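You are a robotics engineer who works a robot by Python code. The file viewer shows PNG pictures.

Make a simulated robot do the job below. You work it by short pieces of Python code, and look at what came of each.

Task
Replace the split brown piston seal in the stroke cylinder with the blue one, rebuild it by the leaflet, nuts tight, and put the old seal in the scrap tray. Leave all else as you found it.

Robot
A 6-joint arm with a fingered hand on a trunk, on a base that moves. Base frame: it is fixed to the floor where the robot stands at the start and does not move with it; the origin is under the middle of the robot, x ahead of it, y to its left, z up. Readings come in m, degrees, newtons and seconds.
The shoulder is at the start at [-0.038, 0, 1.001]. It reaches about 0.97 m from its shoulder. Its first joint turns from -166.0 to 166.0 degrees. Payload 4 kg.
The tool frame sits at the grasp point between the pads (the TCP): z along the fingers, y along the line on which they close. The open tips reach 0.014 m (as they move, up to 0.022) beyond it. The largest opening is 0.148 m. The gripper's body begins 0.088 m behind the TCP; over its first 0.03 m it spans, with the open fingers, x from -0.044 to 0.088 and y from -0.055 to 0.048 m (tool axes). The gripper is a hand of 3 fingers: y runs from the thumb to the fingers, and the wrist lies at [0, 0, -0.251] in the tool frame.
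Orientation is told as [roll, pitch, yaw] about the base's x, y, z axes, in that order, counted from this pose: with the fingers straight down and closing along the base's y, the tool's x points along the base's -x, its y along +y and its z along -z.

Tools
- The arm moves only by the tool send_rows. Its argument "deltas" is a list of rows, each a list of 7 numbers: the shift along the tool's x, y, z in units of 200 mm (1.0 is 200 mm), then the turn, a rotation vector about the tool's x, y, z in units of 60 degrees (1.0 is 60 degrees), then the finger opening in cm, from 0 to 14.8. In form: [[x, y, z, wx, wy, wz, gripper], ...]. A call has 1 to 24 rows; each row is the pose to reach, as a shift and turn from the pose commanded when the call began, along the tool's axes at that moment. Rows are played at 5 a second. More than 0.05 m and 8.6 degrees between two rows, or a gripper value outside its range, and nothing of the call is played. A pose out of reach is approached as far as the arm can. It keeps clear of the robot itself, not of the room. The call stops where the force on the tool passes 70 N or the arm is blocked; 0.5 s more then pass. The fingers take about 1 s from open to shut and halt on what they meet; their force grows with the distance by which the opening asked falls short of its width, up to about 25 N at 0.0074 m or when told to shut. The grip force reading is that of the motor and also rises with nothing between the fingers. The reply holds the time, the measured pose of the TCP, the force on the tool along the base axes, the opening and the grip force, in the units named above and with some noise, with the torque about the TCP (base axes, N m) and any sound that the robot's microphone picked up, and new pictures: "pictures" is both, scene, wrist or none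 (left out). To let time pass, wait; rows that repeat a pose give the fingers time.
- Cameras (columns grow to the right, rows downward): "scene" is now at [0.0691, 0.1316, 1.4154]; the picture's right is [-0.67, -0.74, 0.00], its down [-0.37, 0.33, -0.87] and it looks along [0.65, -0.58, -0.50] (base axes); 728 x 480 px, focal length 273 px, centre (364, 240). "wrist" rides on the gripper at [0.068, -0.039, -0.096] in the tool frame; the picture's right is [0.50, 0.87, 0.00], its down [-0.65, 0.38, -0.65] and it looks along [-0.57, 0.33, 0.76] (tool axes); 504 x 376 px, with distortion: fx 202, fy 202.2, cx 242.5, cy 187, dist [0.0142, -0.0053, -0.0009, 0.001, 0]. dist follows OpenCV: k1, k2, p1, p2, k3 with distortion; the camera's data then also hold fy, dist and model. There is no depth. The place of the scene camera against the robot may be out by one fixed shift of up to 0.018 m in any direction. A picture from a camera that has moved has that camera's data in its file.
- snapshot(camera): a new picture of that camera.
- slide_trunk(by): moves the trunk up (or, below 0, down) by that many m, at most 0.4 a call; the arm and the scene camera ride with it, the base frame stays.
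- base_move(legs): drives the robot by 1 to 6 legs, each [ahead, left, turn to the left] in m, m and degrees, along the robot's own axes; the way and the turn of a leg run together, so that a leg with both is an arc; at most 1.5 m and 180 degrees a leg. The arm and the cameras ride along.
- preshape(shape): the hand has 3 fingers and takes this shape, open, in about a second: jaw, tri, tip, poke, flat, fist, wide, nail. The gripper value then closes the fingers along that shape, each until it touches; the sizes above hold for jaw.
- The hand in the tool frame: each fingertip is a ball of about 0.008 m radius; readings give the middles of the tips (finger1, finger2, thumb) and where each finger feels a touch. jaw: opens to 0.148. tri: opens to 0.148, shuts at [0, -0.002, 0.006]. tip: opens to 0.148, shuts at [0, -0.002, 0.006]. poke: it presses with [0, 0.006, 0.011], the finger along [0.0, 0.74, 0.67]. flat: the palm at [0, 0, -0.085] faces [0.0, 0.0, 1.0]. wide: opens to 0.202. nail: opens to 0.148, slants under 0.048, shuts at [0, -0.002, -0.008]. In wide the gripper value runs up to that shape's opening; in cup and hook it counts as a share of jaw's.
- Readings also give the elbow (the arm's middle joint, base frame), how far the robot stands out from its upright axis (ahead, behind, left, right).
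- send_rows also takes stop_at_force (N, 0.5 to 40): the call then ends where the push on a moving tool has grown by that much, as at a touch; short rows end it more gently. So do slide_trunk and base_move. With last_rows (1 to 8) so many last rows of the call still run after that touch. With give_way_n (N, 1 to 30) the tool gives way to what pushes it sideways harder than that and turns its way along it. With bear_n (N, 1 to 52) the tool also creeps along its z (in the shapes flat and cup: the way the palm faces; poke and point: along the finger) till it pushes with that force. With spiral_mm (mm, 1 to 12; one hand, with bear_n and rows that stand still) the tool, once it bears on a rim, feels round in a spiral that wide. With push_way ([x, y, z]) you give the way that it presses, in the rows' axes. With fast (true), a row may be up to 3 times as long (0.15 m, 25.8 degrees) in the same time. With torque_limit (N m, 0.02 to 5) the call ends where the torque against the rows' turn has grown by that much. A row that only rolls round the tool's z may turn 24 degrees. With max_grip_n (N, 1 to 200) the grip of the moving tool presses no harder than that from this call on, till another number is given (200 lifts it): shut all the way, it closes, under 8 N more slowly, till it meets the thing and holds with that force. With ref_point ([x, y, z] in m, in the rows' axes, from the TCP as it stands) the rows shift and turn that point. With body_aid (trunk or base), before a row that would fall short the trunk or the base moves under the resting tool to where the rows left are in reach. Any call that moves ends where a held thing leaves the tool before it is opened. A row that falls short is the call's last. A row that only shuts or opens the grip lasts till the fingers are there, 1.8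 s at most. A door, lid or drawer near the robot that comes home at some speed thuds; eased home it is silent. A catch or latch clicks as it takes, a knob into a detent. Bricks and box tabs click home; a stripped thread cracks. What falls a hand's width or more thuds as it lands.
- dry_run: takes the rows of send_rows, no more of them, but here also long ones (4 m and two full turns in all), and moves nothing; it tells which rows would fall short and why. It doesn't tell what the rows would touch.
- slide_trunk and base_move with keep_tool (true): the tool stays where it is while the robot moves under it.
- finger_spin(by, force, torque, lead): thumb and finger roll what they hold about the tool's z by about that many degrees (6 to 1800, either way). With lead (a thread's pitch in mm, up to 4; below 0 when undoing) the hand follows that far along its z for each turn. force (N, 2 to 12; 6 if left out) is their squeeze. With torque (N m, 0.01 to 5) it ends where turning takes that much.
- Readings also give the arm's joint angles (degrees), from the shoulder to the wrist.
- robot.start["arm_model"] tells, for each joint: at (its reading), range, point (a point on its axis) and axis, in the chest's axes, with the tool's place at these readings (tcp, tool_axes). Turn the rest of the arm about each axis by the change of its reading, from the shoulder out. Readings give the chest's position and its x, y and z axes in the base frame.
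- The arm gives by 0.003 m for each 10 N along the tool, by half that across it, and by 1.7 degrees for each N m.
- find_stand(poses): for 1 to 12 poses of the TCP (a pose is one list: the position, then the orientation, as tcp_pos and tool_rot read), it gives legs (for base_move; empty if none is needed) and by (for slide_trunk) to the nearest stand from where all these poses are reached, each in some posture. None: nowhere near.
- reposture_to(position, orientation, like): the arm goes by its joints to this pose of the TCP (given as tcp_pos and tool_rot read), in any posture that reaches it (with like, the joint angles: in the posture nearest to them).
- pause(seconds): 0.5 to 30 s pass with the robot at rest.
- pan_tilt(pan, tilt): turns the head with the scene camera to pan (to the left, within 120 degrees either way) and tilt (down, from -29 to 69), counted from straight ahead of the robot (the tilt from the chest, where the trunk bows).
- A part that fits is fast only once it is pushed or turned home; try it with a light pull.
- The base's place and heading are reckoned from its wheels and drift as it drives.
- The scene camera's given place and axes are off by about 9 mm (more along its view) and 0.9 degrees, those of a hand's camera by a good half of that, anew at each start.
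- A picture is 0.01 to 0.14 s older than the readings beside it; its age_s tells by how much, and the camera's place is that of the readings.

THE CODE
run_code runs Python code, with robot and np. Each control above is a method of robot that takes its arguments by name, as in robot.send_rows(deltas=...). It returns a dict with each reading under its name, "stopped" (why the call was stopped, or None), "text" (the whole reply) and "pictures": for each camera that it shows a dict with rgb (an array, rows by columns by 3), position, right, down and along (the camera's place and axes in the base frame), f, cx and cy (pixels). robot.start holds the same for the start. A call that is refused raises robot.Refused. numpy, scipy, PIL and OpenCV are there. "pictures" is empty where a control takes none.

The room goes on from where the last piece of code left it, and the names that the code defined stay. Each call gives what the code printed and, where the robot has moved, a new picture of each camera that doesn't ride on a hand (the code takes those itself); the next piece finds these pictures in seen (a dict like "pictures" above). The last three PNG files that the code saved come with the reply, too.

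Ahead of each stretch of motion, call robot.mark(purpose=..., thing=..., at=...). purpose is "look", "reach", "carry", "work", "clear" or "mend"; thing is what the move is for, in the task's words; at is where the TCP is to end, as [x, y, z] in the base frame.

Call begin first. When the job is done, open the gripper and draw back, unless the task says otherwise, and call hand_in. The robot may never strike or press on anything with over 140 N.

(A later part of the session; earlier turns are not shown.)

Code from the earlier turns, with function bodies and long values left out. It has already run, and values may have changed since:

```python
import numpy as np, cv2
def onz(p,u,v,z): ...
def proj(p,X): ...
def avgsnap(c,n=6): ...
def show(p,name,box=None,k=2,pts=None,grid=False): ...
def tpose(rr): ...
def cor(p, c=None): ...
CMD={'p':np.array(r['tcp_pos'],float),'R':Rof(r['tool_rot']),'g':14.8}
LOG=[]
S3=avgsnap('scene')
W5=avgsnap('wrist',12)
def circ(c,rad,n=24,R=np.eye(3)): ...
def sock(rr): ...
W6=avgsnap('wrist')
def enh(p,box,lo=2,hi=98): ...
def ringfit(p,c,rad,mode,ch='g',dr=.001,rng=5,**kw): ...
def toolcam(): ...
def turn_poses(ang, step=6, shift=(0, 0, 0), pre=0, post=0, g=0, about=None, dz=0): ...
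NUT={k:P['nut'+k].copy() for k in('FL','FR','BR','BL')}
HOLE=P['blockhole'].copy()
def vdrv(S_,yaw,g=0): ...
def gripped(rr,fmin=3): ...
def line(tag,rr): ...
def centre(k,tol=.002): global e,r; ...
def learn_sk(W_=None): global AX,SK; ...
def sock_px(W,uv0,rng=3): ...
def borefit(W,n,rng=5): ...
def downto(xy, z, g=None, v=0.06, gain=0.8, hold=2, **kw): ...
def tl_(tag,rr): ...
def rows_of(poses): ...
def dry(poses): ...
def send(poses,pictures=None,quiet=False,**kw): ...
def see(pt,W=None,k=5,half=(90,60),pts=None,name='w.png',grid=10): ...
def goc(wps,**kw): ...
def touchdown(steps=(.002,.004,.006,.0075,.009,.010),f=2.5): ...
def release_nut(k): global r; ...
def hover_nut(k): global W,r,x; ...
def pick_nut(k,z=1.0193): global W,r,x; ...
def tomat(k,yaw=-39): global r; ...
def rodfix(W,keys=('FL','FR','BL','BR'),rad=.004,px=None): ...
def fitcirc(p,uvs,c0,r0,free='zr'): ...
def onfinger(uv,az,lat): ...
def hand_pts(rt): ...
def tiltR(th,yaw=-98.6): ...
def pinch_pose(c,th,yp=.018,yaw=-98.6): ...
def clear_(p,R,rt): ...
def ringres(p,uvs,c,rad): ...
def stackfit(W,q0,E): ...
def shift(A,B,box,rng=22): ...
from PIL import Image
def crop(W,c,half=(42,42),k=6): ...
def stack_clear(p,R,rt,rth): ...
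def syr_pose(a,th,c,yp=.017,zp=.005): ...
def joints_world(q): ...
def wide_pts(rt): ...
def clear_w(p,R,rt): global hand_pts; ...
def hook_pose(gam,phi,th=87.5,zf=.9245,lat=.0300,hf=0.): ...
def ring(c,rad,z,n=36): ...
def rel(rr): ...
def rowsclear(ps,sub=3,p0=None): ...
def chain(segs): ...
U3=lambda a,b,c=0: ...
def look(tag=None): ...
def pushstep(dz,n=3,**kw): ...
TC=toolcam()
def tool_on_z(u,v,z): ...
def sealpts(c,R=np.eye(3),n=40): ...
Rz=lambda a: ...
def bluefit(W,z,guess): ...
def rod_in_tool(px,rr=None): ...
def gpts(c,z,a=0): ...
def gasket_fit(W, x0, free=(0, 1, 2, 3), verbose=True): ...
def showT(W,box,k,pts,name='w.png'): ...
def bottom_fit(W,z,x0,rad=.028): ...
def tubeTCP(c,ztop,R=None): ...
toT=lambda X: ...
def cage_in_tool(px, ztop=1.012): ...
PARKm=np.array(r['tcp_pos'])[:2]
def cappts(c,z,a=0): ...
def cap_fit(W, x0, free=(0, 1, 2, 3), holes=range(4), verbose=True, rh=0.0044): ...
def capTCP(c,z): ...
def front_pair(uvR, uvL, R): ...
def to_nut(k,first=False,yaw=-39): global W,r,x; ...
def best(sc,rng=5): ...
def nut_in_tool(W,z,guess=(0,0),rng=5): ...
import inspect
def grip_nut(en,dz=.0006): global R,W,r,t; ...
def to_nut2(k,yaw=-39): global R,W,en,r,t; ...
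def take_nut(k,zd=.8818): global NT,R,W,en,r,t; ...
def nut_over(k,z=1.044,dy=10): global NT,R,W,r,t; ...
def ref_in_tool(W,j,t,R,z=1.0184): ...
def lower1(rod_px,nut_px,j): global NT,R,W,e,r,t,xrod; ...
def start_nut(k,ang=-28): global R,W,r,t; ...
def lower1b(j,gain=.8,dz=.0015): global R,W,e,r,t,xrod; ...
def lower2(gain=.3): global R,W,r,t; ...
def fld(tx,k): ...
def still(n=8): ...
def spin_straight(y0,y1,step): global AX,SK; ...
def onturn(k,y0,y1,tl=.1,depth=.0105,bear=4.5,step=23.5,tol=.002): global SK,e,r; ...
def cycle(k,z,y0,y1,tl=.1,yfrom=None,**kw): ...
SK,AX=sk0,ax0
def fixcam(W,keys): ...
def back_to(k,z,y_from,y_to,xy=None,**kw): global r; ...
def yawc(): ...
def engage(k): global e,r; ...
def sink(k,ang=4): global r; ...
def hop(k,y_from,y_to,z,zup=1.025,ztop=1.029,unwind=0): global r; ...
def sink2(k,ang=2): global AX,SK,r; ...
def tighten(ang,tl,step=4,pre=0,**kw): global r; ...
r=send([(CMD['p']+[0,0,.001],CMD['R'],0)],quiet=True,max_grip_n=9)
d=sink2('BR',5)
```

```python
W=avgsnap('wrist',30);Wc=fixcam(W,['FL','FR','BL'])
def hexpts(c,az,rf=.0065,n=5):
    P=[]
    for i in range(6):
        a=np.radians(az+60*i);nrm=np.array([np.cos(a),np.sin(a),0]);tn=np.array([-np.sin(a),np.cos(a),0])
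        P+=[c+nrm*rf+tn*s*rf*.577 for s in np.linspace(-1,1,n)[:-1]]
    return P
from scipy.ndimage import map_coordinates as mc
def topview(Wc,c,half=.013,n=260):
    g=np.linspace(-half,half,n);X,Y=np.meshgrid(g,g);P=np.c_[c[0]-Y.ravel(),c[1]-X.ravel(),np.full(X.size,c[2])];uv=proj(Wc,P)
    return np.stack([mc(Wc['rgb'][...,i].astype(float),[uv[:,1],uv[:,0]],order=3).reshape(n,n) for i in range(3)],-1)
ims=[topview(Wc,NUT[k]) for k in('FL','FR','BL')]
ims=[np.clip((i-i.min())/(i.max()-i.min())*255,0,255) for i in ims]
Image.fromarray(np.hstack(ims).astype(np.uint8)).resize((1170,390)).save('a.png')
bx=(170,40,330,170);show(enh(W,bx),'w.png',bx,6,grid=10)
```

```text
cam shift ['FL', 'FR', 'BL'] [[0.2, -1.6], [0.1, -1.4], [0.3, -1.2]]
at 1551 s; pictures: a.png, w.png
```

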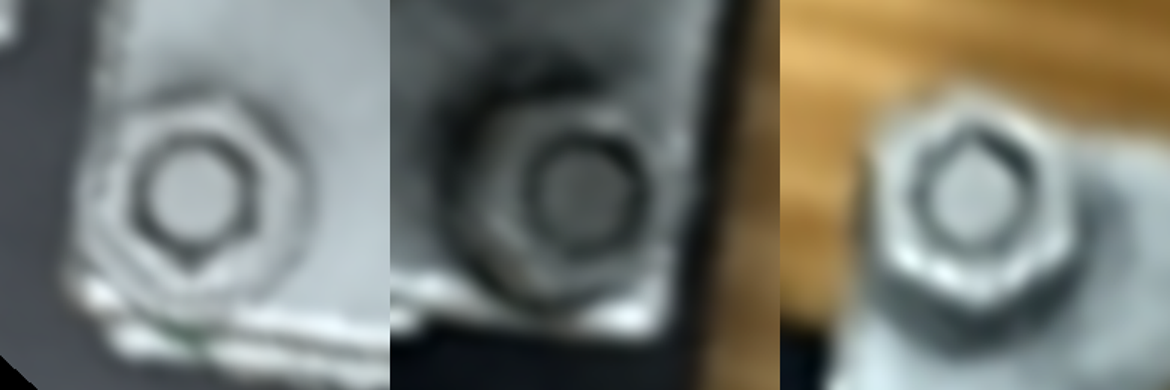

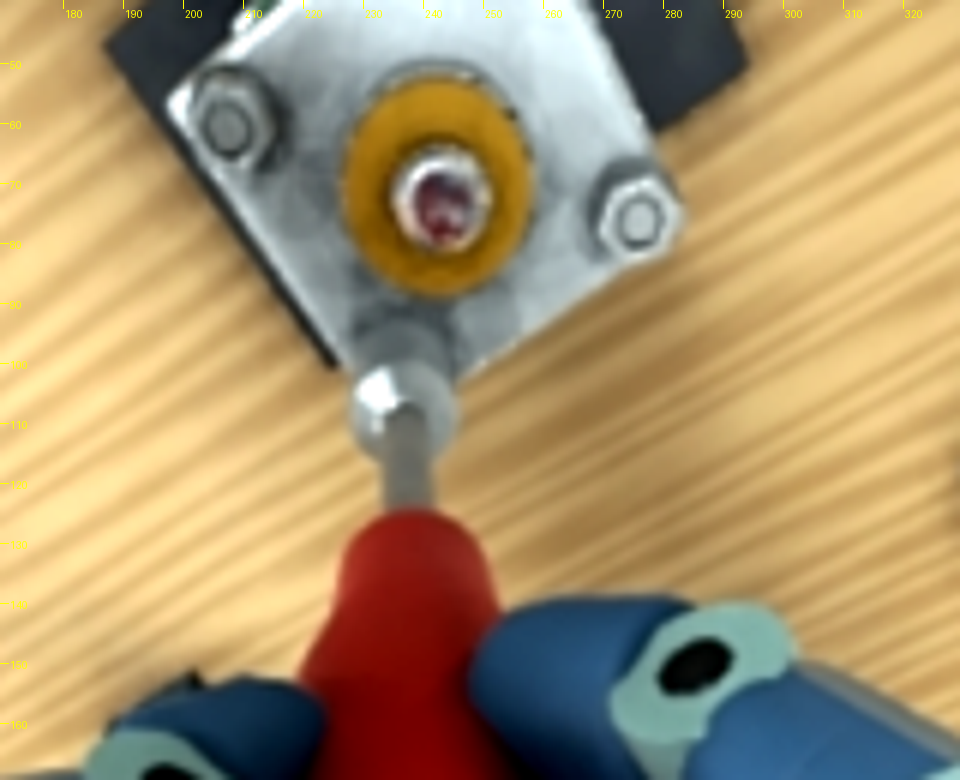

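```python
pics={}
for nm,v in list(globals().items()):
    if isinstance(v,dict) and 'rgb' in v and 'position' in v: pics[nm]=v
    elif isinstance(v,dict) and 'pictures' in v and isinstance(v['pictures'],dict):
        for c_,p_ in v['pictures'].items(): pics[nm+'.'+c_]=p_
    elif isinstance(v,(list,dict)) and nm not in('pics',):
        it=v.items() if isinstance(v,dict) else enumerate(v[:50])
        for kk,vv in it:
            if isinstance(vv,dict) and 'rgb' in vv and 'position' in vv: pics[f'{nm}[{kk}]']=vv
for nm,p_ in pics.items(): print(nm,p_['rgb'].shape[:2],np.round(p_['position'],3))
```

```text
seen[scene] (480, 728) [ 0.325 -0.237  1.369]
S0 (480, 728) [0.069 0.132 1.415]
W0 (376, 504) [ 0.268 -0.322  1.227]
S1 (480, 728) [0.071 0.197 1.369]
S2 (480, 728) [ 0.324 -0.236  1.369]
W2 (376, 504) [ 0.445 -0.779  1.226]
W3 (376, 504) [ 0.646 -0.654  1.201]
S3 (480, 728) [ 0.325 -0.237  1.369]
W4 (376, 504) [ 0.657 -0.654  1.117]
W5 (376, 504) [ 0.583 -0.46   1.284]
S5 (480, 728) [ 0.325 -0.237  1.369]
W6 (376, 504) [ 0.593 -0.45   1.27 ]
S6 (480, 728) [ 0.325 -0.237  1.369]
q (376, 504) [ 0.073 -0.04  -0.098]
W (376, 504) [ 0.593 -0.44   1.252]
W7 (376, 504) [ 0.594 -0.45   1.27 ]
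S7 (480, 728) [ 0.325 -0.237  1.369]
S (480, 728) [ 0.325 -0.237  1.369]
W8 (376, 504) [ 0.595 -0.45   1.265]
S8 (480, 728) [ 0.325 -0.237  1.369]
W9 (376, 504) [ 0.59 -0.45  1.26]
S9 (480, 728) [ 0.325 -0.237  1.369]
Wx (376, 504) [ 0.537 -0.382  0.986]
Wc (376, 504) [ 0.59  -0.436  1.254]
Wa (376, 504) [ 0.575 -0.497  1.249]
Wb (376, 504) [ 0.591 -0.546  1.249]
Wc_ (376, 504) [ 0.652 -0.574  1.249]
W10 (376, 504) [ 0.529 -0.457  1.142]
S10 (480, 728) [ 0.325 -0.237  1.369]
Sprev (480, 728) [ 0.325 -0.237  1.369]
Wlo (376, 504) [ 0.646 -0.55   1.25 ]
Slo (480, 728) [ 0.325 -0.237  1.369]
Whi (376, 504) [ 0.605 -0.562  1.25 ]
Shi (480, 728) [ 0.325 -0.237  1.369]
HIST[0] (480, 728) [ 0.325 -0.237  1.369]
HIST[1] (480, 728) [ 0.325 -0.237  1.369]
HIST[2] (480, 728) [ 0.325 -0.237  1.369]
HIST[3] (480, 728) [ 0.325 -0.237  1.369]
HIST[4] (480, 728) [ 0.325 -0.237  1.369]
HIST[5] (480, 728) [ 0.325 -0.237  1.369]
HIST[6] (480, 728) [ 0.325 -0.237  1.369]
HIST[7] (480, 728) [ 0.325 -0.237  1.369]
HIST[8] (480, 728) [ 0.325 -0.236  1.369]
Sm (480, 728) [ 0.325 -0.237  1.369]
NZ[0] (480, 728) [ 0.325 -0.237  1.369]
NZ[1] (480, 728) [ 0.325 -0.237  1.369]
NZ[2] (480, 728) [ 0.325 -0.237  1.369]
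NZ[3] (480, 728) [ 0.325 -0.237  1.369]
NZ[4] (480, 728) [ 0.325 -0.237  1.369]
s_ (480, 728) [ 0.325 -0.237  1.369]
NB[0] (480, 728) [ 0.325 -0.237  1.369]
Sc (480, 728) [ 0.318 -0.239  1.366]
PUT[BR] (376, 504) [ 0.428 -0.774  1.009]
PUT[BL] (376, 504) [ 0.424 -0.678  1.006]
PUT[FL] (376, 504) [ 0.432 -0.633  1.006]
PUT[FR] (376, 504) [ 0.437 -0.59   1.006]
WB0 (376, 504) [ 0.55  -0.452  1.15 ]
WB1 (376, 504) [ 0.552 -0.453  1.124]
J (376, 504) [ 0.562 -0.456  1.137]
WBH (376, 504) [ 0.551 -0.452  1.129]
WBM (376, 504) [ 0.488 -0.244  1.025]
WC0 (376, 504) [ 0.557 -0.453  1.132]
WC1 (376, 504) [ 0.558 -0.452  1.1  ]
WC2 (376, 504) [ 0.556 -0.454  1.1  ]
WC3 (376, 504) [ 0.556 -0.453  1.165]
WC4 (376, 504) [ 0.522 -0.138  0.992]
WCM (376, 504) [ 0.524 -0.139  1.03 ]
WG0 (376, 504) [ 0.562 -0.456  1.137]
Wf (376, 504) [ 0.557 -0.454  1.139]
Wm (376, 504) [ 0.519 -0.138  1.032]
WT0 (376, 504) [ 0.558 -0.453  1.06 ]
WT1 (376, 504) [ 0.558 -0.453  1.06 ]
WT2 (376, 504) [ 0.559 -0.454  1.109]
WT3 (376, 504) [ 0.542 -0.023  1.027]
tc (376, 504) [ 0.073 -0.04  -0.098]
WT4 (376, 504) [ 0.542 -0.024  1.076]
WS0 (376, 504) [ 0.537 -0.382  1.114]
WS1 (376, 504) [ 0.536 -0.383  0.983]
WS2 (376, 504) [ 0.535 -0.381  0.986]
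WS3 (376, 504) [ 0.537 -0.381  1.   ]
c3 (376, 504) [ 0.535 -0.376  1.   ]
WS4 (376, 504) [ 0.537 -0.382  0.986]
WS5 (376, 504) [ 0.539 -0.382  0.989]
WS6 (376, 504) [ 0.539 -0.382  0.99 ]
WS7 (376, 504) [ 0.537 -0.382  0.995]
WR0 (376, 504) [ 0.537 -0.382  0.995]
WR1 (376, 504) [ 0.537 -0.382  0.996]
WR2 (376, 504) [ 0.537 -0.382  1.002]
WR3 (376, 504) [ 0.537 -0.382  1.002]
WP0 (376, 504) [ 0.535 -0.382  1.118]
WY0 (376, 504) [ 0.682 -0.57   0.998]
WY1 (376, 504) [ 0.681 -0.569  0.998]
WY2 (376, 504) [ 0.681 -0.569  0.998]
WY3 (376, 504) [ 0.681 -0.571  1.   ]
WY4 (376, 504) [ 0.681 -0.572  1.001]
WY5 (376, 504) [ 0.682 -0.575  0.998]
WY6 (376, 504) [ 0.68  -0.576  0.994]
WY7 (376, 504) [ 0.68  -0.575  1.005]
W0_ (376, 504) [ 0.643 -0.59   1.031]
WH (376, 504) [ 0.642 -0.589  1.035]
SH (480, 728) [ 0.325 -0.237  1.369]
WG1 (376, 504) [ 0.643 -0.389  1.123]
WG2 (376, 504) [ 0.642 -0.387  1.227]
SG2 (480, 728) [ 0.325 -0.237  1.369]
WG3 (376, 504) [ 0.643 -0.369  1.226]
SG3 (480, 728) [ 0.325 -0.237  1.369]
WG4 (376, 504) [ 0.643 -0.366  1.225]
SG4 (480, 728) [ 0.325 -0.237  1.369]
WG5 (376, 504) [ 0.643 -0.366  1.22 ]
SG5 (480, 728) [ 0.325 -0.237  1.369]
WG6 (376, 504) [ 0.644 -0.36   1.226]
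SG6 (480, 728) [ 0.325 -0.237  1.369]
WG7 (376, 504) [ 0.643 -0.36   1.225]
SG7 (480, 728) [ 0.324 -0.237  1.369]
WG8 (376, 504) [ 0.643 -0.36   1.219]
SG8 (480, 728) [ 0.325 -0.237  1.369]
WG9 (376, 504) [ 0.644 -0.36   1.228]
SG9 (480, 728) [ 0.325 -0.237  1.369]
WB2 (376, 504) [ 0.535 -0.381  0.985]
WB3 (376, 504) [ 0.537 -0.38   1.097]
WN0 (376, 504) [ 0.658 -0.135  1.028]
WN1 (376, 504) [ 0.656 -0.135  0.983]
WN2 (376, 504) [ 0.656 -0.133  0.986]
WN3 (376, 504) [ 0.553 -0.506  1.144]
WR4 (376, 504) [ 0.52  -0.194  1.036]
WR5 (376, 504) [ 0.522 -0.194  1.03 ]
WR6 (376, 504) [ 0.554 -0.501  1.138]
WR7 (376, 504) [ 0.554 -0.502  1.069]
WU0 (376, 504) [ 0.535 -0.082  1.07 ]
WU1 (376, 504) [ 0.535 -0.082  1.033]
WU2 (376, 504) [ 0.535 -0.082  1.033]
WU3 (376, 504) [ 0.535 -0.082  1.047]
WU4 (376, 504) [ 0.554 -0.512  1.183]
WU5 (376, 504) [ 0.552 -0.51   1.109]
WU6 (376, 504) [ 0.553 -0.512  1.091]
WU7 (376, 504) [ 0.553 -0.512  1.063]
WK0 (376, 504) [ 0.523 -0.138  1.016]
WK1 (376, 504) [ 0.526 -0.137  0.991]
WK2 (376, 504) [ 0.526 -0.139  0.989]
WK3 (376, 504) [ 0.526 -0.138  1.006]
WK4 (376, 504) [ 0.557 -0.448  1.164]
WK5 (376, 504) [ 0.559 -0.45   1.119]
WK6 (376, 504) [ 0.557 -0.448  1.1  ]
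WV0 (376, 504) [ 0.488 -0.246  1.004]
WV1 (376, 504) [ 0.488 -0.244  0.98 ]
WV2 (376, 504) [ 0.551 -0.452  1.157]
WV3 (376, 504) [ 0.552 -0.452  1.112]
WV4 (376, 504) [ 0.551 -0.45   1.148]
HS[0] (480, 728) [ 0.325 -0.237  1.369]
at 1551 s; pictures: none, as the robot has not moved
```

```python
Wnow=W
rows=[]
for Wp in (W5,W6,Wnow):
    Wc=fixcam(Wp,['FL','FR','BL'])
    ims=[topview(Wc,NUT[k]) for k in('FL','FR','BL','BR')]
    ims=[np.clip((i-i.min())/(i.max()-i.min())*255,0,255) for i in ims];rows.append(np.hstack(ims))
Image.fromarray(np.vstack(rows).astype(np.uint8)).save('a.png')
Sn=avgsnap('scene',24);bx=(405,160,465,210)
A=[np.array(Image.fromarray(enh(p_,bx)['rgb']).crop(bx).resize((660,550),Image.BICUBIC)) for p_ in (S3,Sn)]
Image.fromarray(np.hstack(A)).save('w.png')
```

```text
cam shift ['FL', 'FR', 'BL'] [[-0.3, 0.4], [-0.5, 0.3], [-0.4, 0.4]]
cam shift ['FL', 'FR', 'BL'] [[-0.5, -1.2], [-0.6, -1.1], [-0.5, -0.9]]
cam shift ['FL', 'FR', 'BL'] [[0.2, -1.6], [0.1, -1.4], [0.3, -1.2]]
at 1551 s; pictures: a.png, w.png
```

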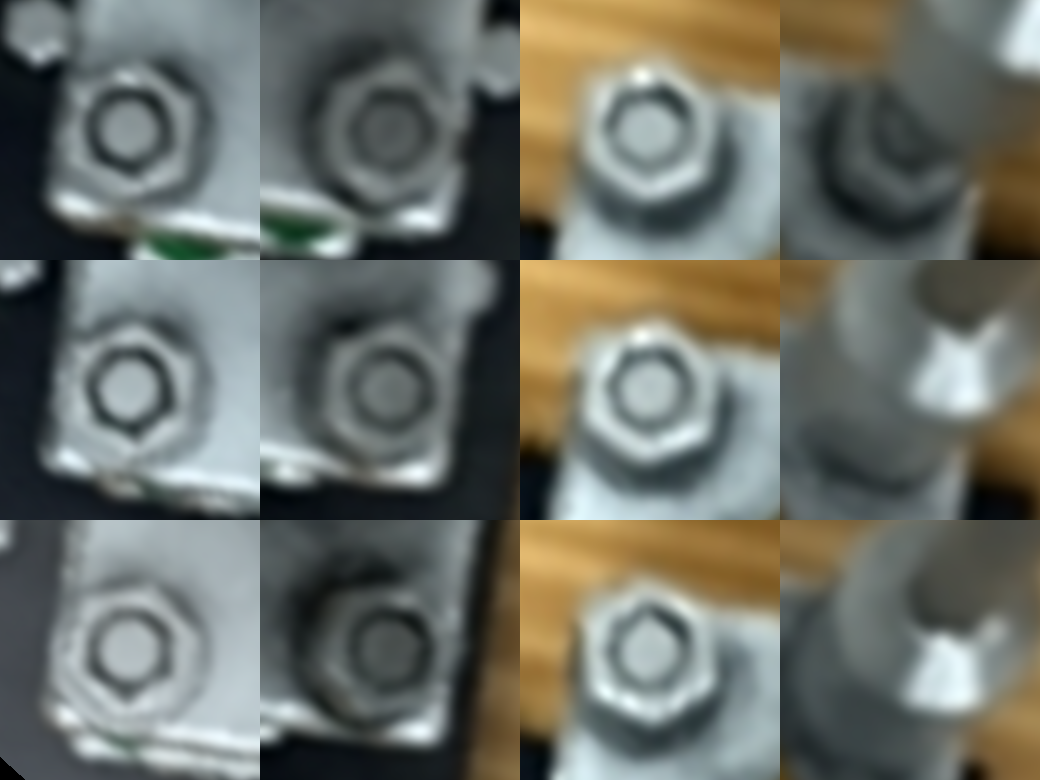

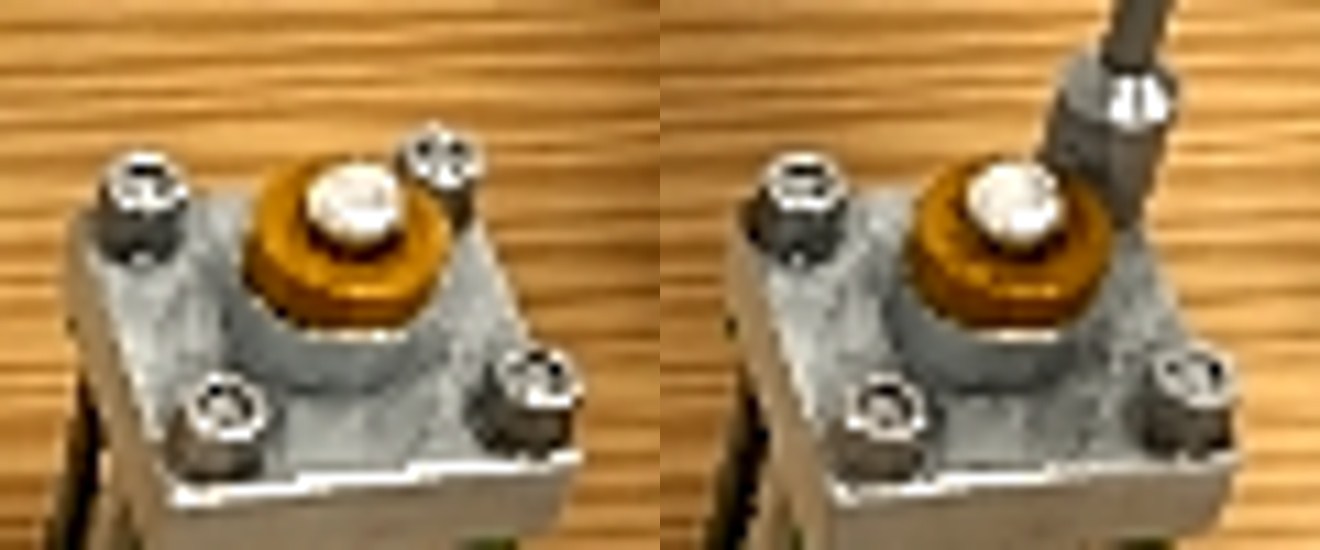

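```python
r=send(turn_poses(12,step=4),quiet=True,max_grip_n=9);line('unwind',r);print(r['wrist_torque'],r['fingertips'],r['touch'])
robot.mark(purpose='carry',thing='nut driver, back into its block',at=[.7263,-.6802,1.021])
p=CMD['p'].copy()
r=goc([p+[0,0,.024]],v=.06);line('off',r);assert gripped(r)
learn_sk();learn_sk();print(r['fingertips'],r['touch'])
W=avgsnap('wrist',20);bx=(170,40,330,170);show(enh(W,bx),'w.png',bx,6,grid=10)
```

```text
unwind None yaw -60.4 p [0.6528, -0.4912, 1.1573] F [-0.2, 0.1, 0.1] Tz 0.01 w 0.0255 9.8 []
[0.0, -0.05, 0.01] [[0.0166, 0.0049, 0.0048], [-0.011, 0.012, 0.0044], [0.0002, -0.0178, 0.0038]] [[0.0154, 0.005, 0.0057], [-0.0111, 0.0075, 0.0079], [0.0001, -0.0157, 0.0038]]
off None yaw -60.5 p [0.6524, -0.4909, 1.1788] F [-0.5, -0.5, -0.9] Tz 0.0 w 0.0261 9.0 []
px [236.9 107.4] [242.8 232.4] 0.73 socket [ 0.0009 -0.0046  0.1526] top [ 0.0039  0.0002 -0.0392]
px [236.7 107.4] [243.1 232.2] 0.73 socket [ 0.0007 -0.0049  0.1526] top [ 0.004   0.0003 -0.0392]
[[0.0187, 0.0039, 0.0056], [-0.0101, 0.013, 0.0034], [0.0002, -0.0178, 0.0038]] [[0.0177, 0.0044, 0.0066], [-0.0089, 0.0089, 0.0082], [0.0011, -0.0147, 0.0037]]
at 1553 s; pictures: scene, w.png
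```

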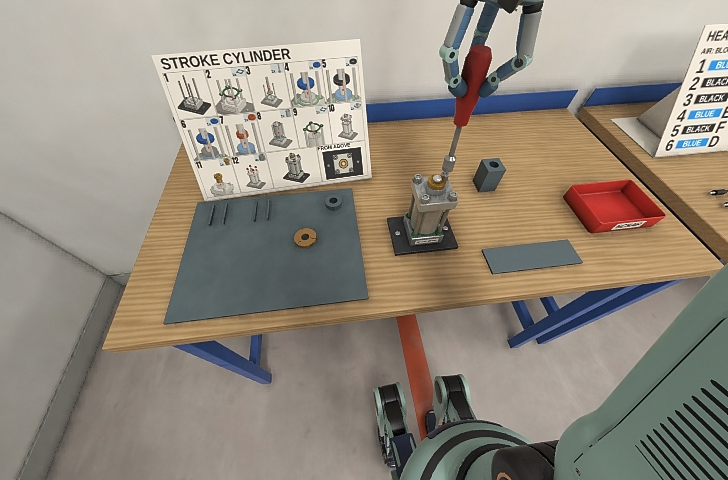

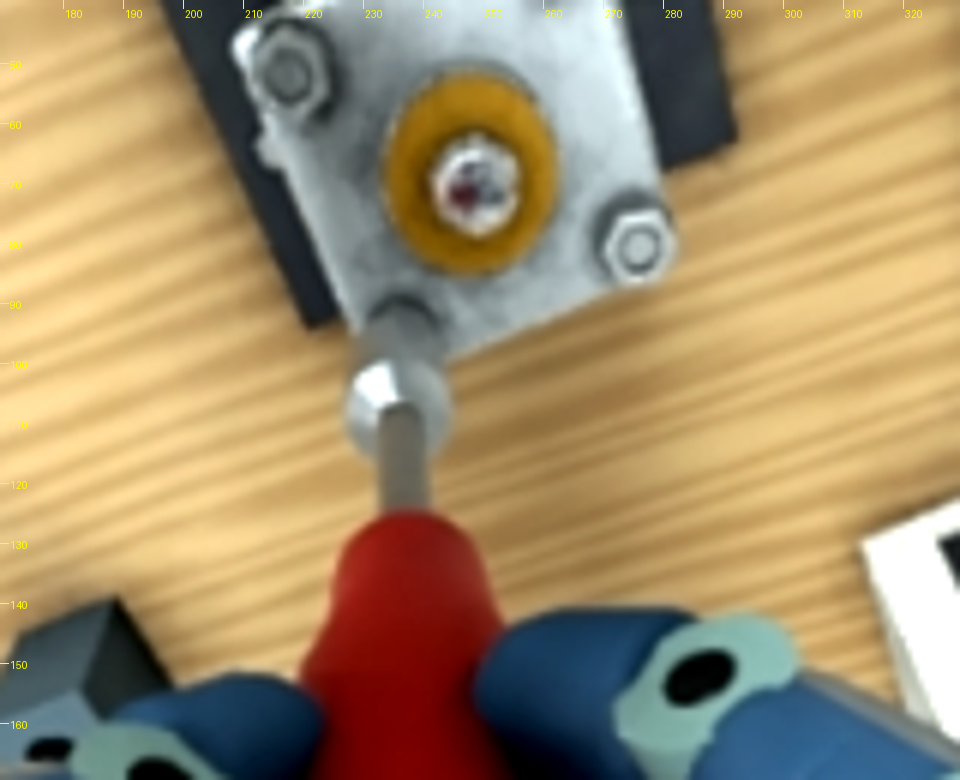

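```python
pe,Re,_=vdrv(np.r_[HOLE[:2],.938],-45);p=CMD['p'].copy()
r=goc([[.675,-.565,1.178],[pe[0],pe[1],1.125],pe],R=-45,v=.16,blend=[.04,.025],hold=2);line('over',r);assert gripped(r)
W=avgsnap('wrist',10);learn_sk(W);learn_sk(W);t,R=tpose(r)
tc=toolcam();tc['rgb']=enh(W,(205,65,275,135))['rgb'];h=R.T@(HOLE-t);print('hole',h,'socket',SK)
show(tc,'w.png',(205,65,275,135),12,grid=10,pts=circ(h,.011,20)+circ(SK,.0093,16))
S=avgsnap('scene',8);bx=(470,130,520,195);show(cor(enh(S,bx)),'a.png',bx,12,grid=10,pts=circ(HOLE,.011,12)+circ(sock(r),.0093,12))
```

```text
over None yaw -45.1 p [0.7288, -0.6771, 1.0909] F [-0.5, -0.6, -1.3] Tz 0.0 w 0.025 9.1 []
px [237.5 108.2] [243.  231.3] 0.85 socket [ 0.0003 -0.0034  0.1525] top [ 0.0047 -0.0001 -0.0392]
px [237.5 108.2] [243.1 231.2] 0.85 socket [ 0.0003 -0.0034  0.1525] top [ 0.0048 -0.0002 -0.0393]
hole [ 0.001  -0.0031  0.16  ] socket [ 0.0003 -0.0034  0.1525]
at 1556 s; pictures: scene, w.png, a.png
```

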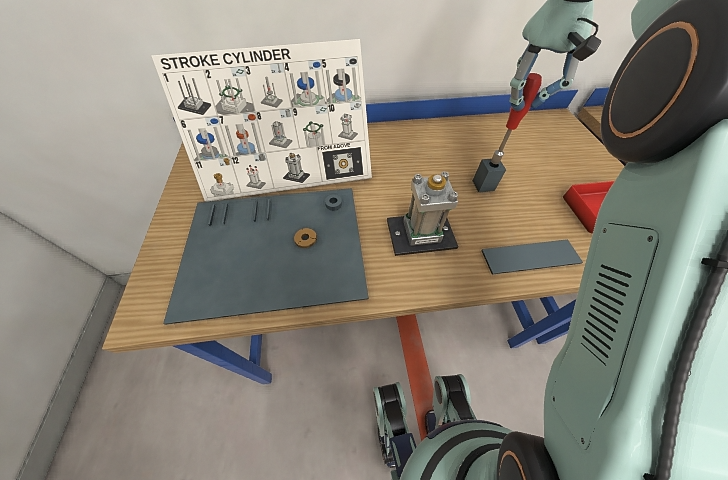

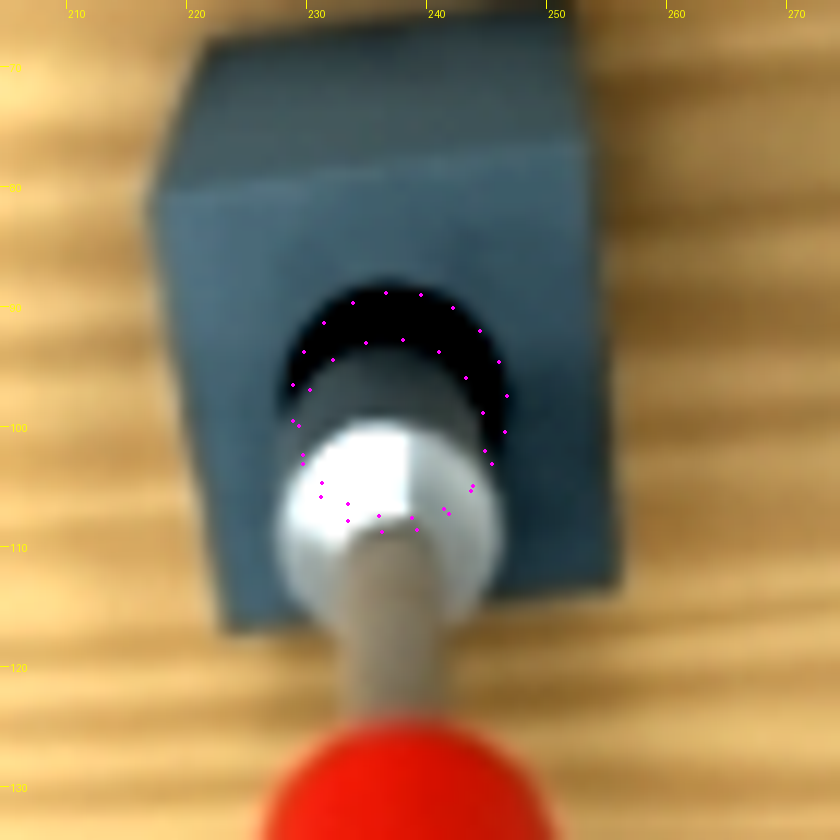

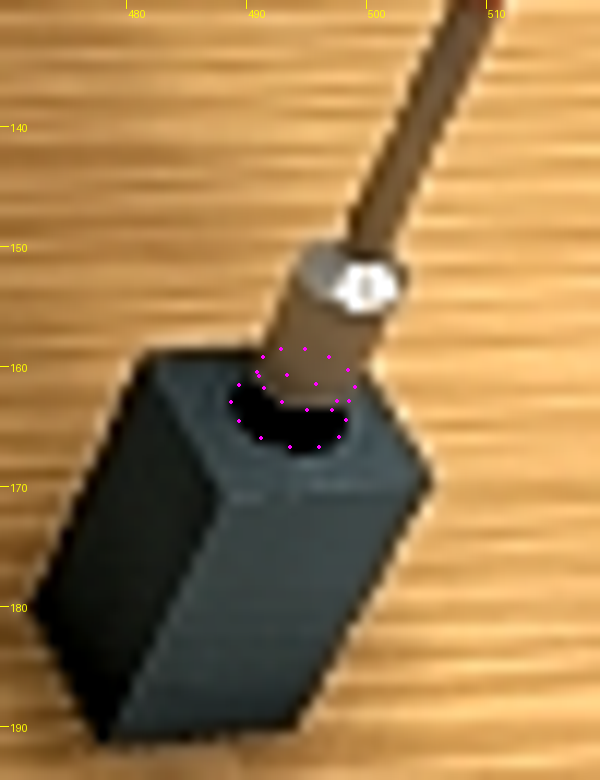

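```python
p=CMD['p']+R@np.array([.0009,.0006,0])
zs=np.r_[1.088,np.linspace(1.083,1.026,13),1.023,1.021,1.0195]
r=send([(np.r_[p[:2],z],CMD['R'],0) for z in zs],stop_at_force=4,quiet=True);line('in',r)
W=avgsnap('wrist',6);showT(W,(170,80,320,290),4,None,name='a.png')
```

```text
in None yaw -45.0 p [0.7304, -0.6772, 1.0212] F [0.1, 0.7, 2.1] Tz -0.02 w 0.0255 8.9 []
at 1560 s; pictures: scene, a.png
```

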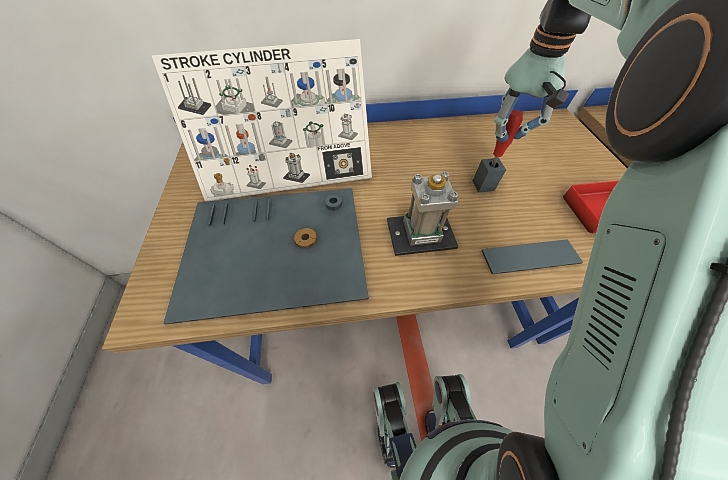

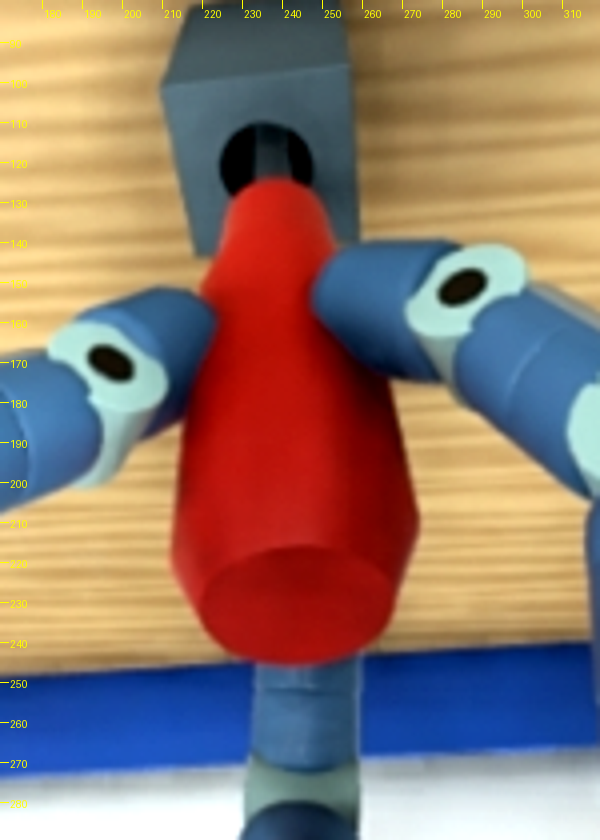

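```python
robot.mark(purpose='clear',thing='nut driver in its block',at=[.729,-.677,1.09])
p=CMD['p'].copy()+[0,0,.001]
r=send([(p,CMD['R'],2.9),(p,CMD['R'],3.6),(p,CMD['R'],4.8)],quiet=True);tl_('open',r)
r=robot.preshape(shape='nail');LAST=r;CMD['g']=14.8;tl_('nail',r)
W=avgsnap('wrist',6);showT(W,(150,80,340,290),4,None,name='a.png')
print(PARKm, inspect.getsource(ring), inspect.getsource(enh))
```

```text
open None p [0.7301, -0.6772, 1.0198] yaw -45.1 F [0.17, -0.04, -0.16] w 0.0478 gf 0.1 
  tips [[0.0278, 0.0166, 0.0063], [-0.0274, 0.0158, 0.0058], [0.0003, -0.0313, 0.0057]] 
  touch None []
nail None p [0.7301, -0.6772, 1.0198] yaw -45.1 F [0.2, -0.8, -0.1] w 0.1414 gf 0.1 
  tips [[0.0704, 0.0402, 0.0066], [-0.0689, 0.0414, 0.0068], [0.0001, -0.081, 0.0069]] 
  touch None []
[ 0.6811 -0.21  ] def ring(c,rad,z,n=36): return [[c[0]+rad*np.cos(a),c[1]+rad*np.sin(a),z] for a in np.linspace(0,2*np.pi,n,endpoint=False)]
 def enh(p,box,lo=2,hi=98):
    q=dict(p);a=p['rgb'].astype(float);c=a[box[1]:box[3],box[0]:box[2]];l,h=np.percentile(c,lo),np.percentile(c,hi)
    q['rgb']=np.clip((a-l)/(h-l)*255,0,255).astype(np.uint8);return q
at 1563 s; pictures: scene, a.png
```

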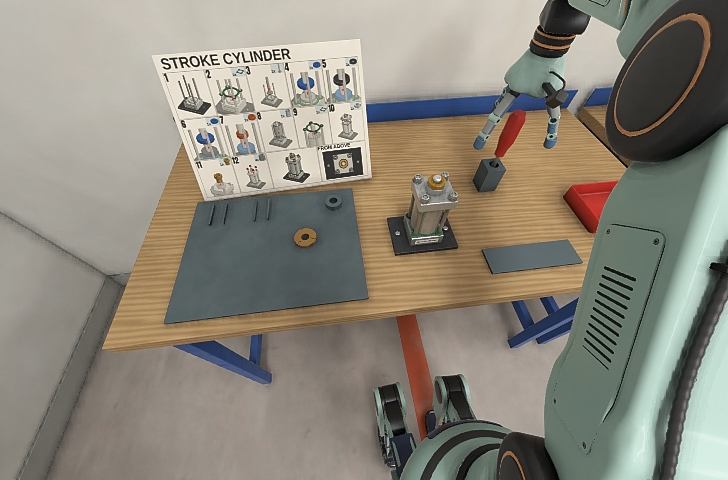

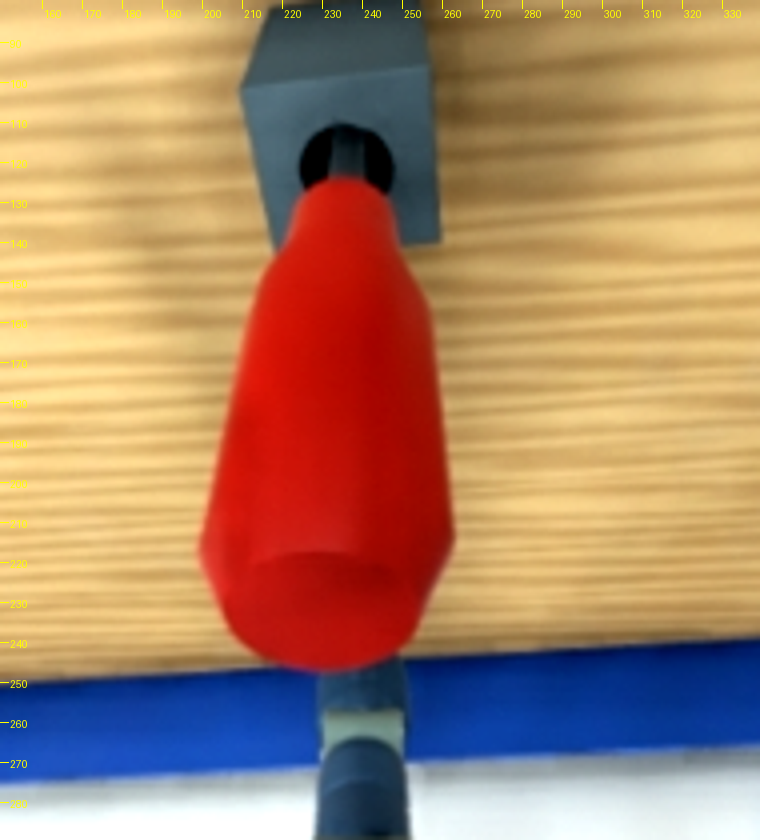

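```python
S=avgsnap('scene',8);uv,dd,s=ringfit(cor(S),np.r_[PARKm,.8735],.0246,'in','r',dr=.002,rng=5);print(onz(cor(S),*uv,.8735),s)
for i,tx in enumerate(LOG):
    p=eval(fld(tx,'tcp_pos'))
    if p[2]<.9 and p[1]>-.33 and fld(tx,'shape')=='nail' and p[0]>.66:
        print(i,p,eval(fld(tx,'tool_rot'))[2],'w',fld(tx,'width'),'gf',fld(tx,'finger_force'),'Fz',eval(fld(tx,'wrist_force'))[2],[(round(float(np.hypot(*x[:2]))*1e3),round(x[2]*1e3)) for x in eval(fld(tx,'fingertips'))],fld(tx,'touch'))
print(CMD['p'])
```

```text
[ 0.6829 -0.2107  0.8735] 3.6359243187873083
314 [0.728, -0.1072, 0.8867] -8.6 w 0.0747 gf 2.2 Fz 0.1 [(41, 3), (43, 4), (48, 7)] None
315 [0.7275, -0.107, 0.8761] -8.6 w 0.0627 gf 0.1 Fz -0.4 [(40, 0), (39, 0), (40, 1)] [[0.0336, 0.0167, 0.0097], -, -]
316 [0.7264, -0.1073, 0.8741] -8.6 w 0.0597 gf 4.1 Fz 7.4 [(35, -1), (34, -2), (35, -2)] [[0.0263, 0.0168, 0.0047], [-0.0245, 0.0169, 0.004], [0.0023, -0.0337, 0.0084]]
317 [0.7276, -0.1065, 0.8747] -8.6 w 0.058 gf 4.1 Fz -0.1 [(35, -2), (33, -2), (35, -3)] [[0.0233, 0.017, -0.0002], [-0.0245, 0.0151, 0.0001], -]
318 [0.7279, -0.1057, 0.8891] -8.6 w 0.0574 gf 4.4 Fz 0.3 [(35, -2), (33, -2), (35, -3)] [[0.0235, 0.0158, 0.0004], [-0.0243, 0.0145, 0.0003], -]
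348 [0.6811, -0.21, 0.869] -38.6 w 0.0467 gf 3.3 Fz -0.5 [(30, -9), (29, -9), (31, -8)] [[0.0209, 0.011, -0.009], [-0.0205, 0.0122, -0.0092], [-0.0014, -0.0252, -0.0079]]
349 [0.6791, -0.2101, 0.8773] -38.6 w 0.0536 gf 0.2 Fz 0.4 [(35, -4), (36, -4), (35, -4)] None
[ 0.73   -0.6762  1.0205]
at 1563 s; pictures: none, as the robot has not moved
```

```python
BS=np.array([.682,-.2103]);robot.mark(purpose='reach',thing='old brown seal on the mat',at=[BS[0],BS[1],.868]);p=CMD['p'].copy()
r=goc([[p[0],p[1],1.105],[.67,-.40,1.10],[BS[0],BS[1],1.0],[BS[0],BS[1],.897]],R=-38.6,g=5.8,v=.24,blend=[.02,.08,.06],gspan=(.2,.6),hold=1);tl_('hover',r)
W=avgsnap('wrist',8);t,R=tpose(r);q=dict(TC);q['rgb']=W['rgb'];zs_=t[2]-.8735
uv,dd,s=ringfit(q,np.array([0,0,zs_]),.0246,'in','r',dr=.0012,rng=8,sel=lambda m:m[:,1]>m[:,1].mean()-8);xs=tool_on_z(*uv,zs_);print(xs,s)
showT(W,(170,105,310,225),6,circ(xs,.0246,32)+circ(xs,.008,12))
```

```text
hover None p [0.6814, -0.2123, 0.8915] yaw -38.7 F [1.0, 0.8, -0.4] w 0.0571 gf 0.1 
  tips [[0.032, 0.0182, -0.0024], [-0.0318, 0.0184, -0.0025], [-0.0003, -0.0368, -0.0023]] 
  touch None []
[0.0035 0.0013 0.018 ] 3.1652727805888725
at 1567 s; pictures: scene, w.png
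```

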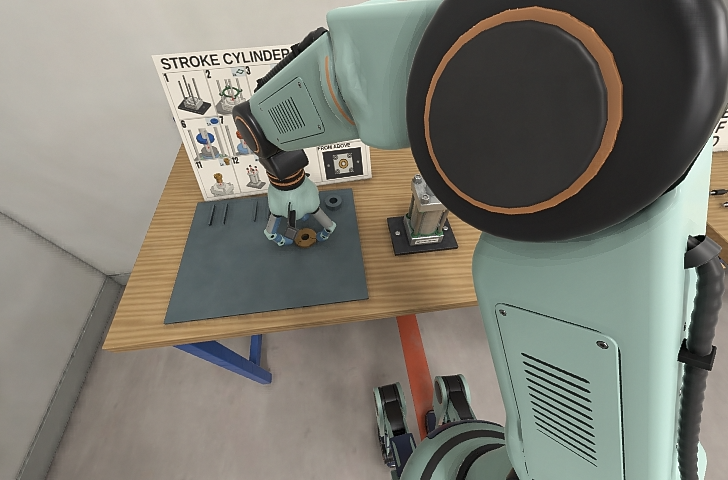

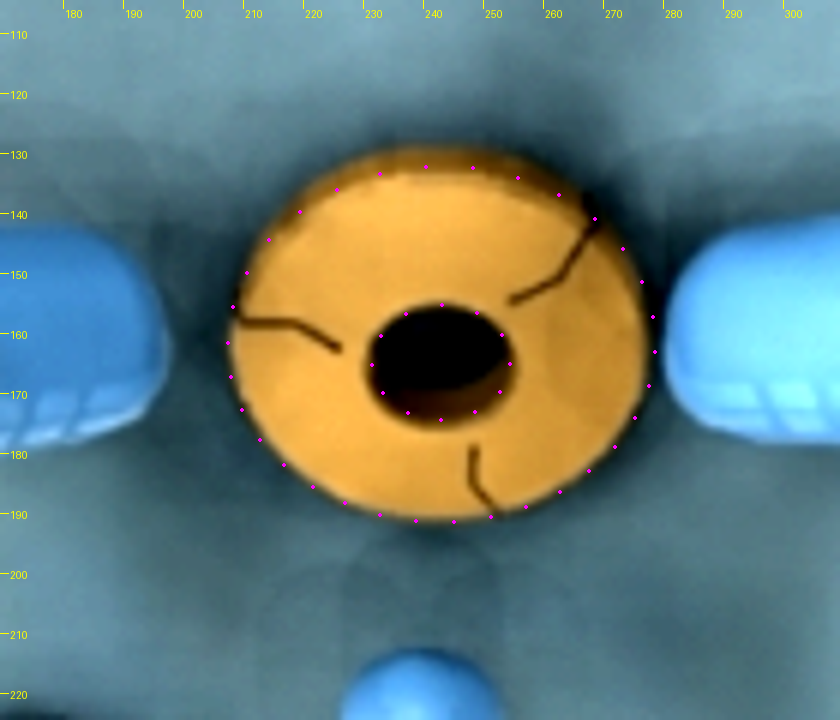

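```python
xs=xs+np.array([-.0005,0,0]);dlt=R@np.r_[xs[:2],0]*.7;p=CMD['p']+dlt;tot=t[2]-.8735
r=send([(p-[0,0,tot*s],CMD['R'],5.8) for s in(.12,.35,.6,.8,.93,1,1)],stop_at_force=3,quiet=True);tl_('down',r)
W=avgsnap('wrist',8);t,R=tpose(r);q=dict(TC);q['rgb']=W['rgb'];zs_=t[2]-.8735
uv,dd,s=ringfit(q,np.array([0,0,zs_]),.0082,'out','r',dr=.0012,rng=8);xs=tool_on_z(*uv,zs_);print(xs,s)
showT(W,(170,115,310,235),6,circ(xs,.0246,32)+circ(xs,.008,12))
```

```text
down None p [0.6799, -0.2107, 0.8756] yaw -38.7 F [-0.2, 0.3, 0.4] w 0.0571 gf 0.0 
  tips [[0.032, 0.0182, -0.0024], [-0.0318, 0.0184, -0.0025], [-0.0003, -0.0368, -0.0023]] 
  touch None []
[0.0003 0.0005 0.0021] 2.3960405612880993
at 1569 s; pictures: scene, w.png
```

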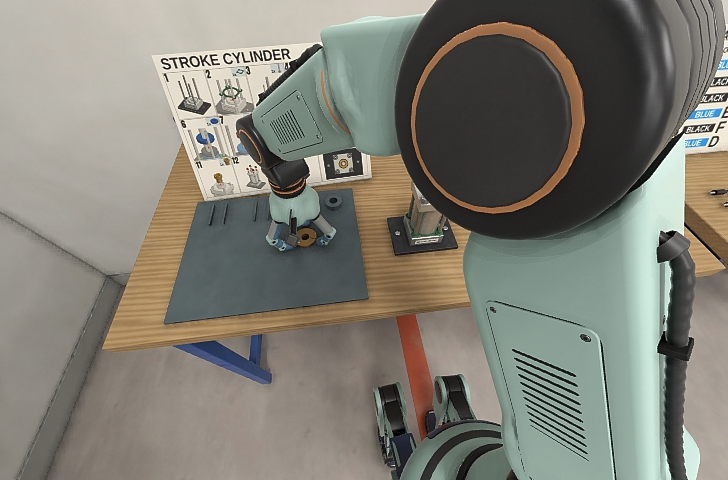

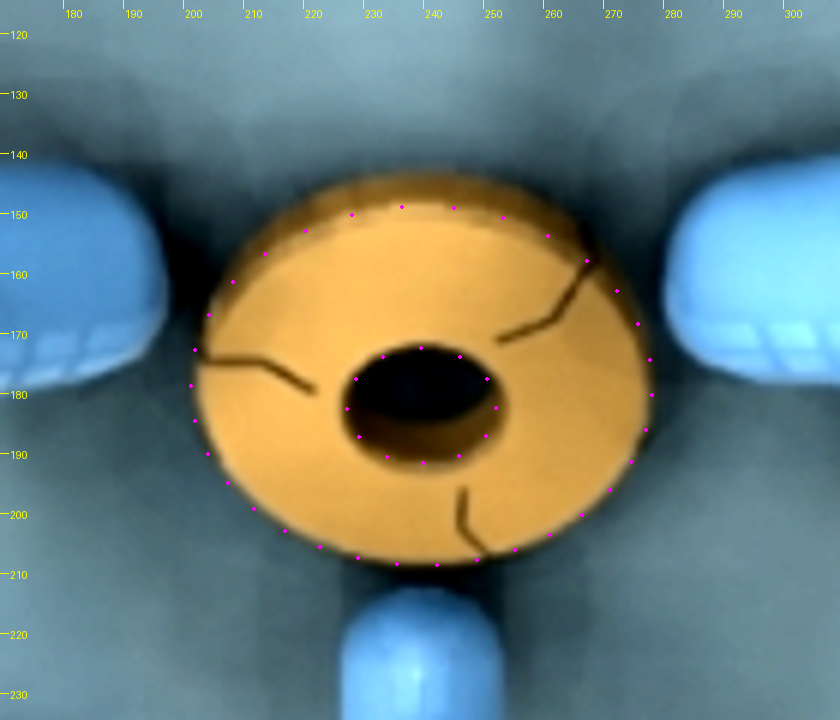

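```python
p=CMD['p'].copy();dz0=t[2]
seq=[(.8730,5.7),(.8705,5.35),(.8688,5.1),(.8678,5.0),(.8672,4.7),(.8668,4.3),(.8668,3.8),(.8668,3.8)]
r=send([(p-[0,0,dz0-z],CMD['R'],g) for z,g in seq],max_grip_n=4,quiet=True);tl_('close',r)
W=avgsnap('wrist',6);showT(W,(170,115,310,235),6,None)
```

```text
close None p [0.6816, -0.2091, 0.8669] yaw -38.7 F [0.23, -0.24, 0.9] w 0.0457 gf 3.8 
  tips [[0.0248, 0.0153, -0.0079], [-0.025, 0.0152, -0.0079], [-0.0003, -0.0308, -0.0078]] 
  touch [[0.0201, 0.0109, -0.0081], [-0.0202, 0.0115, -0.0073], [0.0, -0.0255, -0.0078]] []
at 1571 s; pictures: scene, w.png
```

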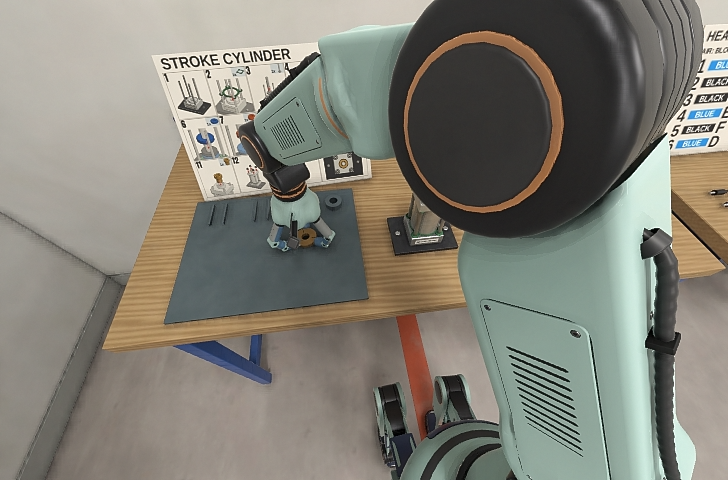

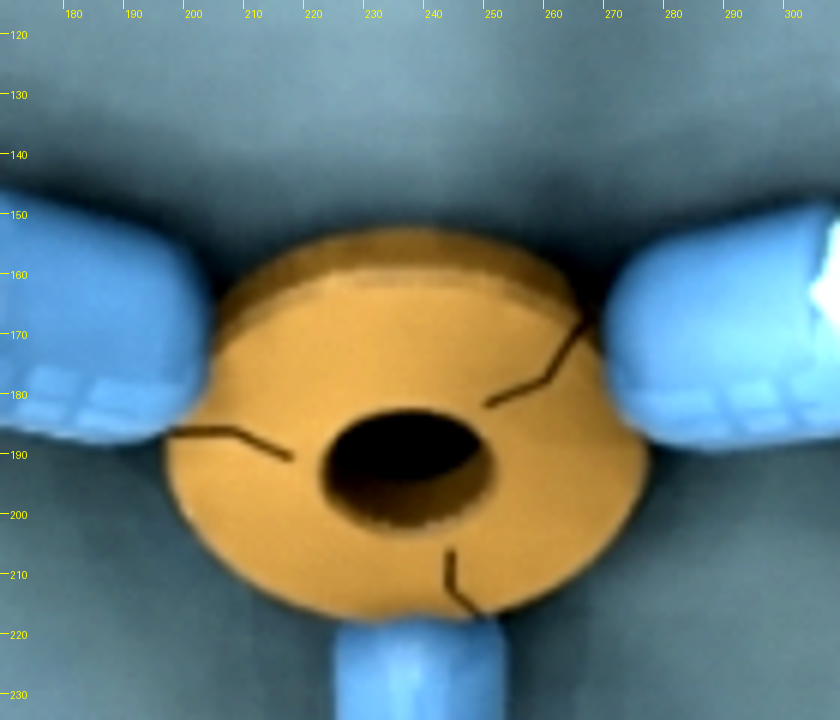

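```python
robot.mark(purpose='carry',thing='old brown seal, into the scrap tray',at=[.57,-.925,.872])
p=CMD['p'].copy();r=send([(p+[0,0,z],CMD['R'],3.8) for z in(.002,.006,.013,.021)],quiet=True);tl_('lift',r)
W=avgsnap('wrist',6);showT(W,(170,115,310,235),6,None)
bx=(555,170,675,245);show(cor(S),'a.png',bx,8,grid=10,pts=[[.57,-.925,.865]]+circ(np.array([.57,-.925,.865]),.045,16))
for uv in [(564.5,196),(625,180),(665,212),(591,232),(584,224),(594,213)]: print(uv,onz(cor(S),*uv,.895).round(3))
```

```text
lift None p [0.6811, -0.2113, 0.8887] yaw -38.7 F [0.7, 0.8, -0.8] w 0.0462 gf 3.9 
  tips [[0.0261, 0.0147, -0.0086], [-0.025, 0.0152, -0.0079], [-0.0003, -0.0308, -0.0078]] 
  touch [[0.0198, 0.0102, -0.007], [-0.0203, 0.0127, -0.0065], [0.0002, -0.0248, -0.0081]] []
(564.5, 196) [ 0.613 -0.816  0.895]
(625, 180) [ 0.617 -0.995  0.895]
(665, 212) [ 0.509 -1.     0.895]
(591, 232) [ 0.51  -0.8    0.895]
(584, 224) [ 0.532 -0.801  0.895]
(594, 213) [ 0.551 -0.845  0.895]
at 1572 s; pictures: scene, w.png, a.png
```

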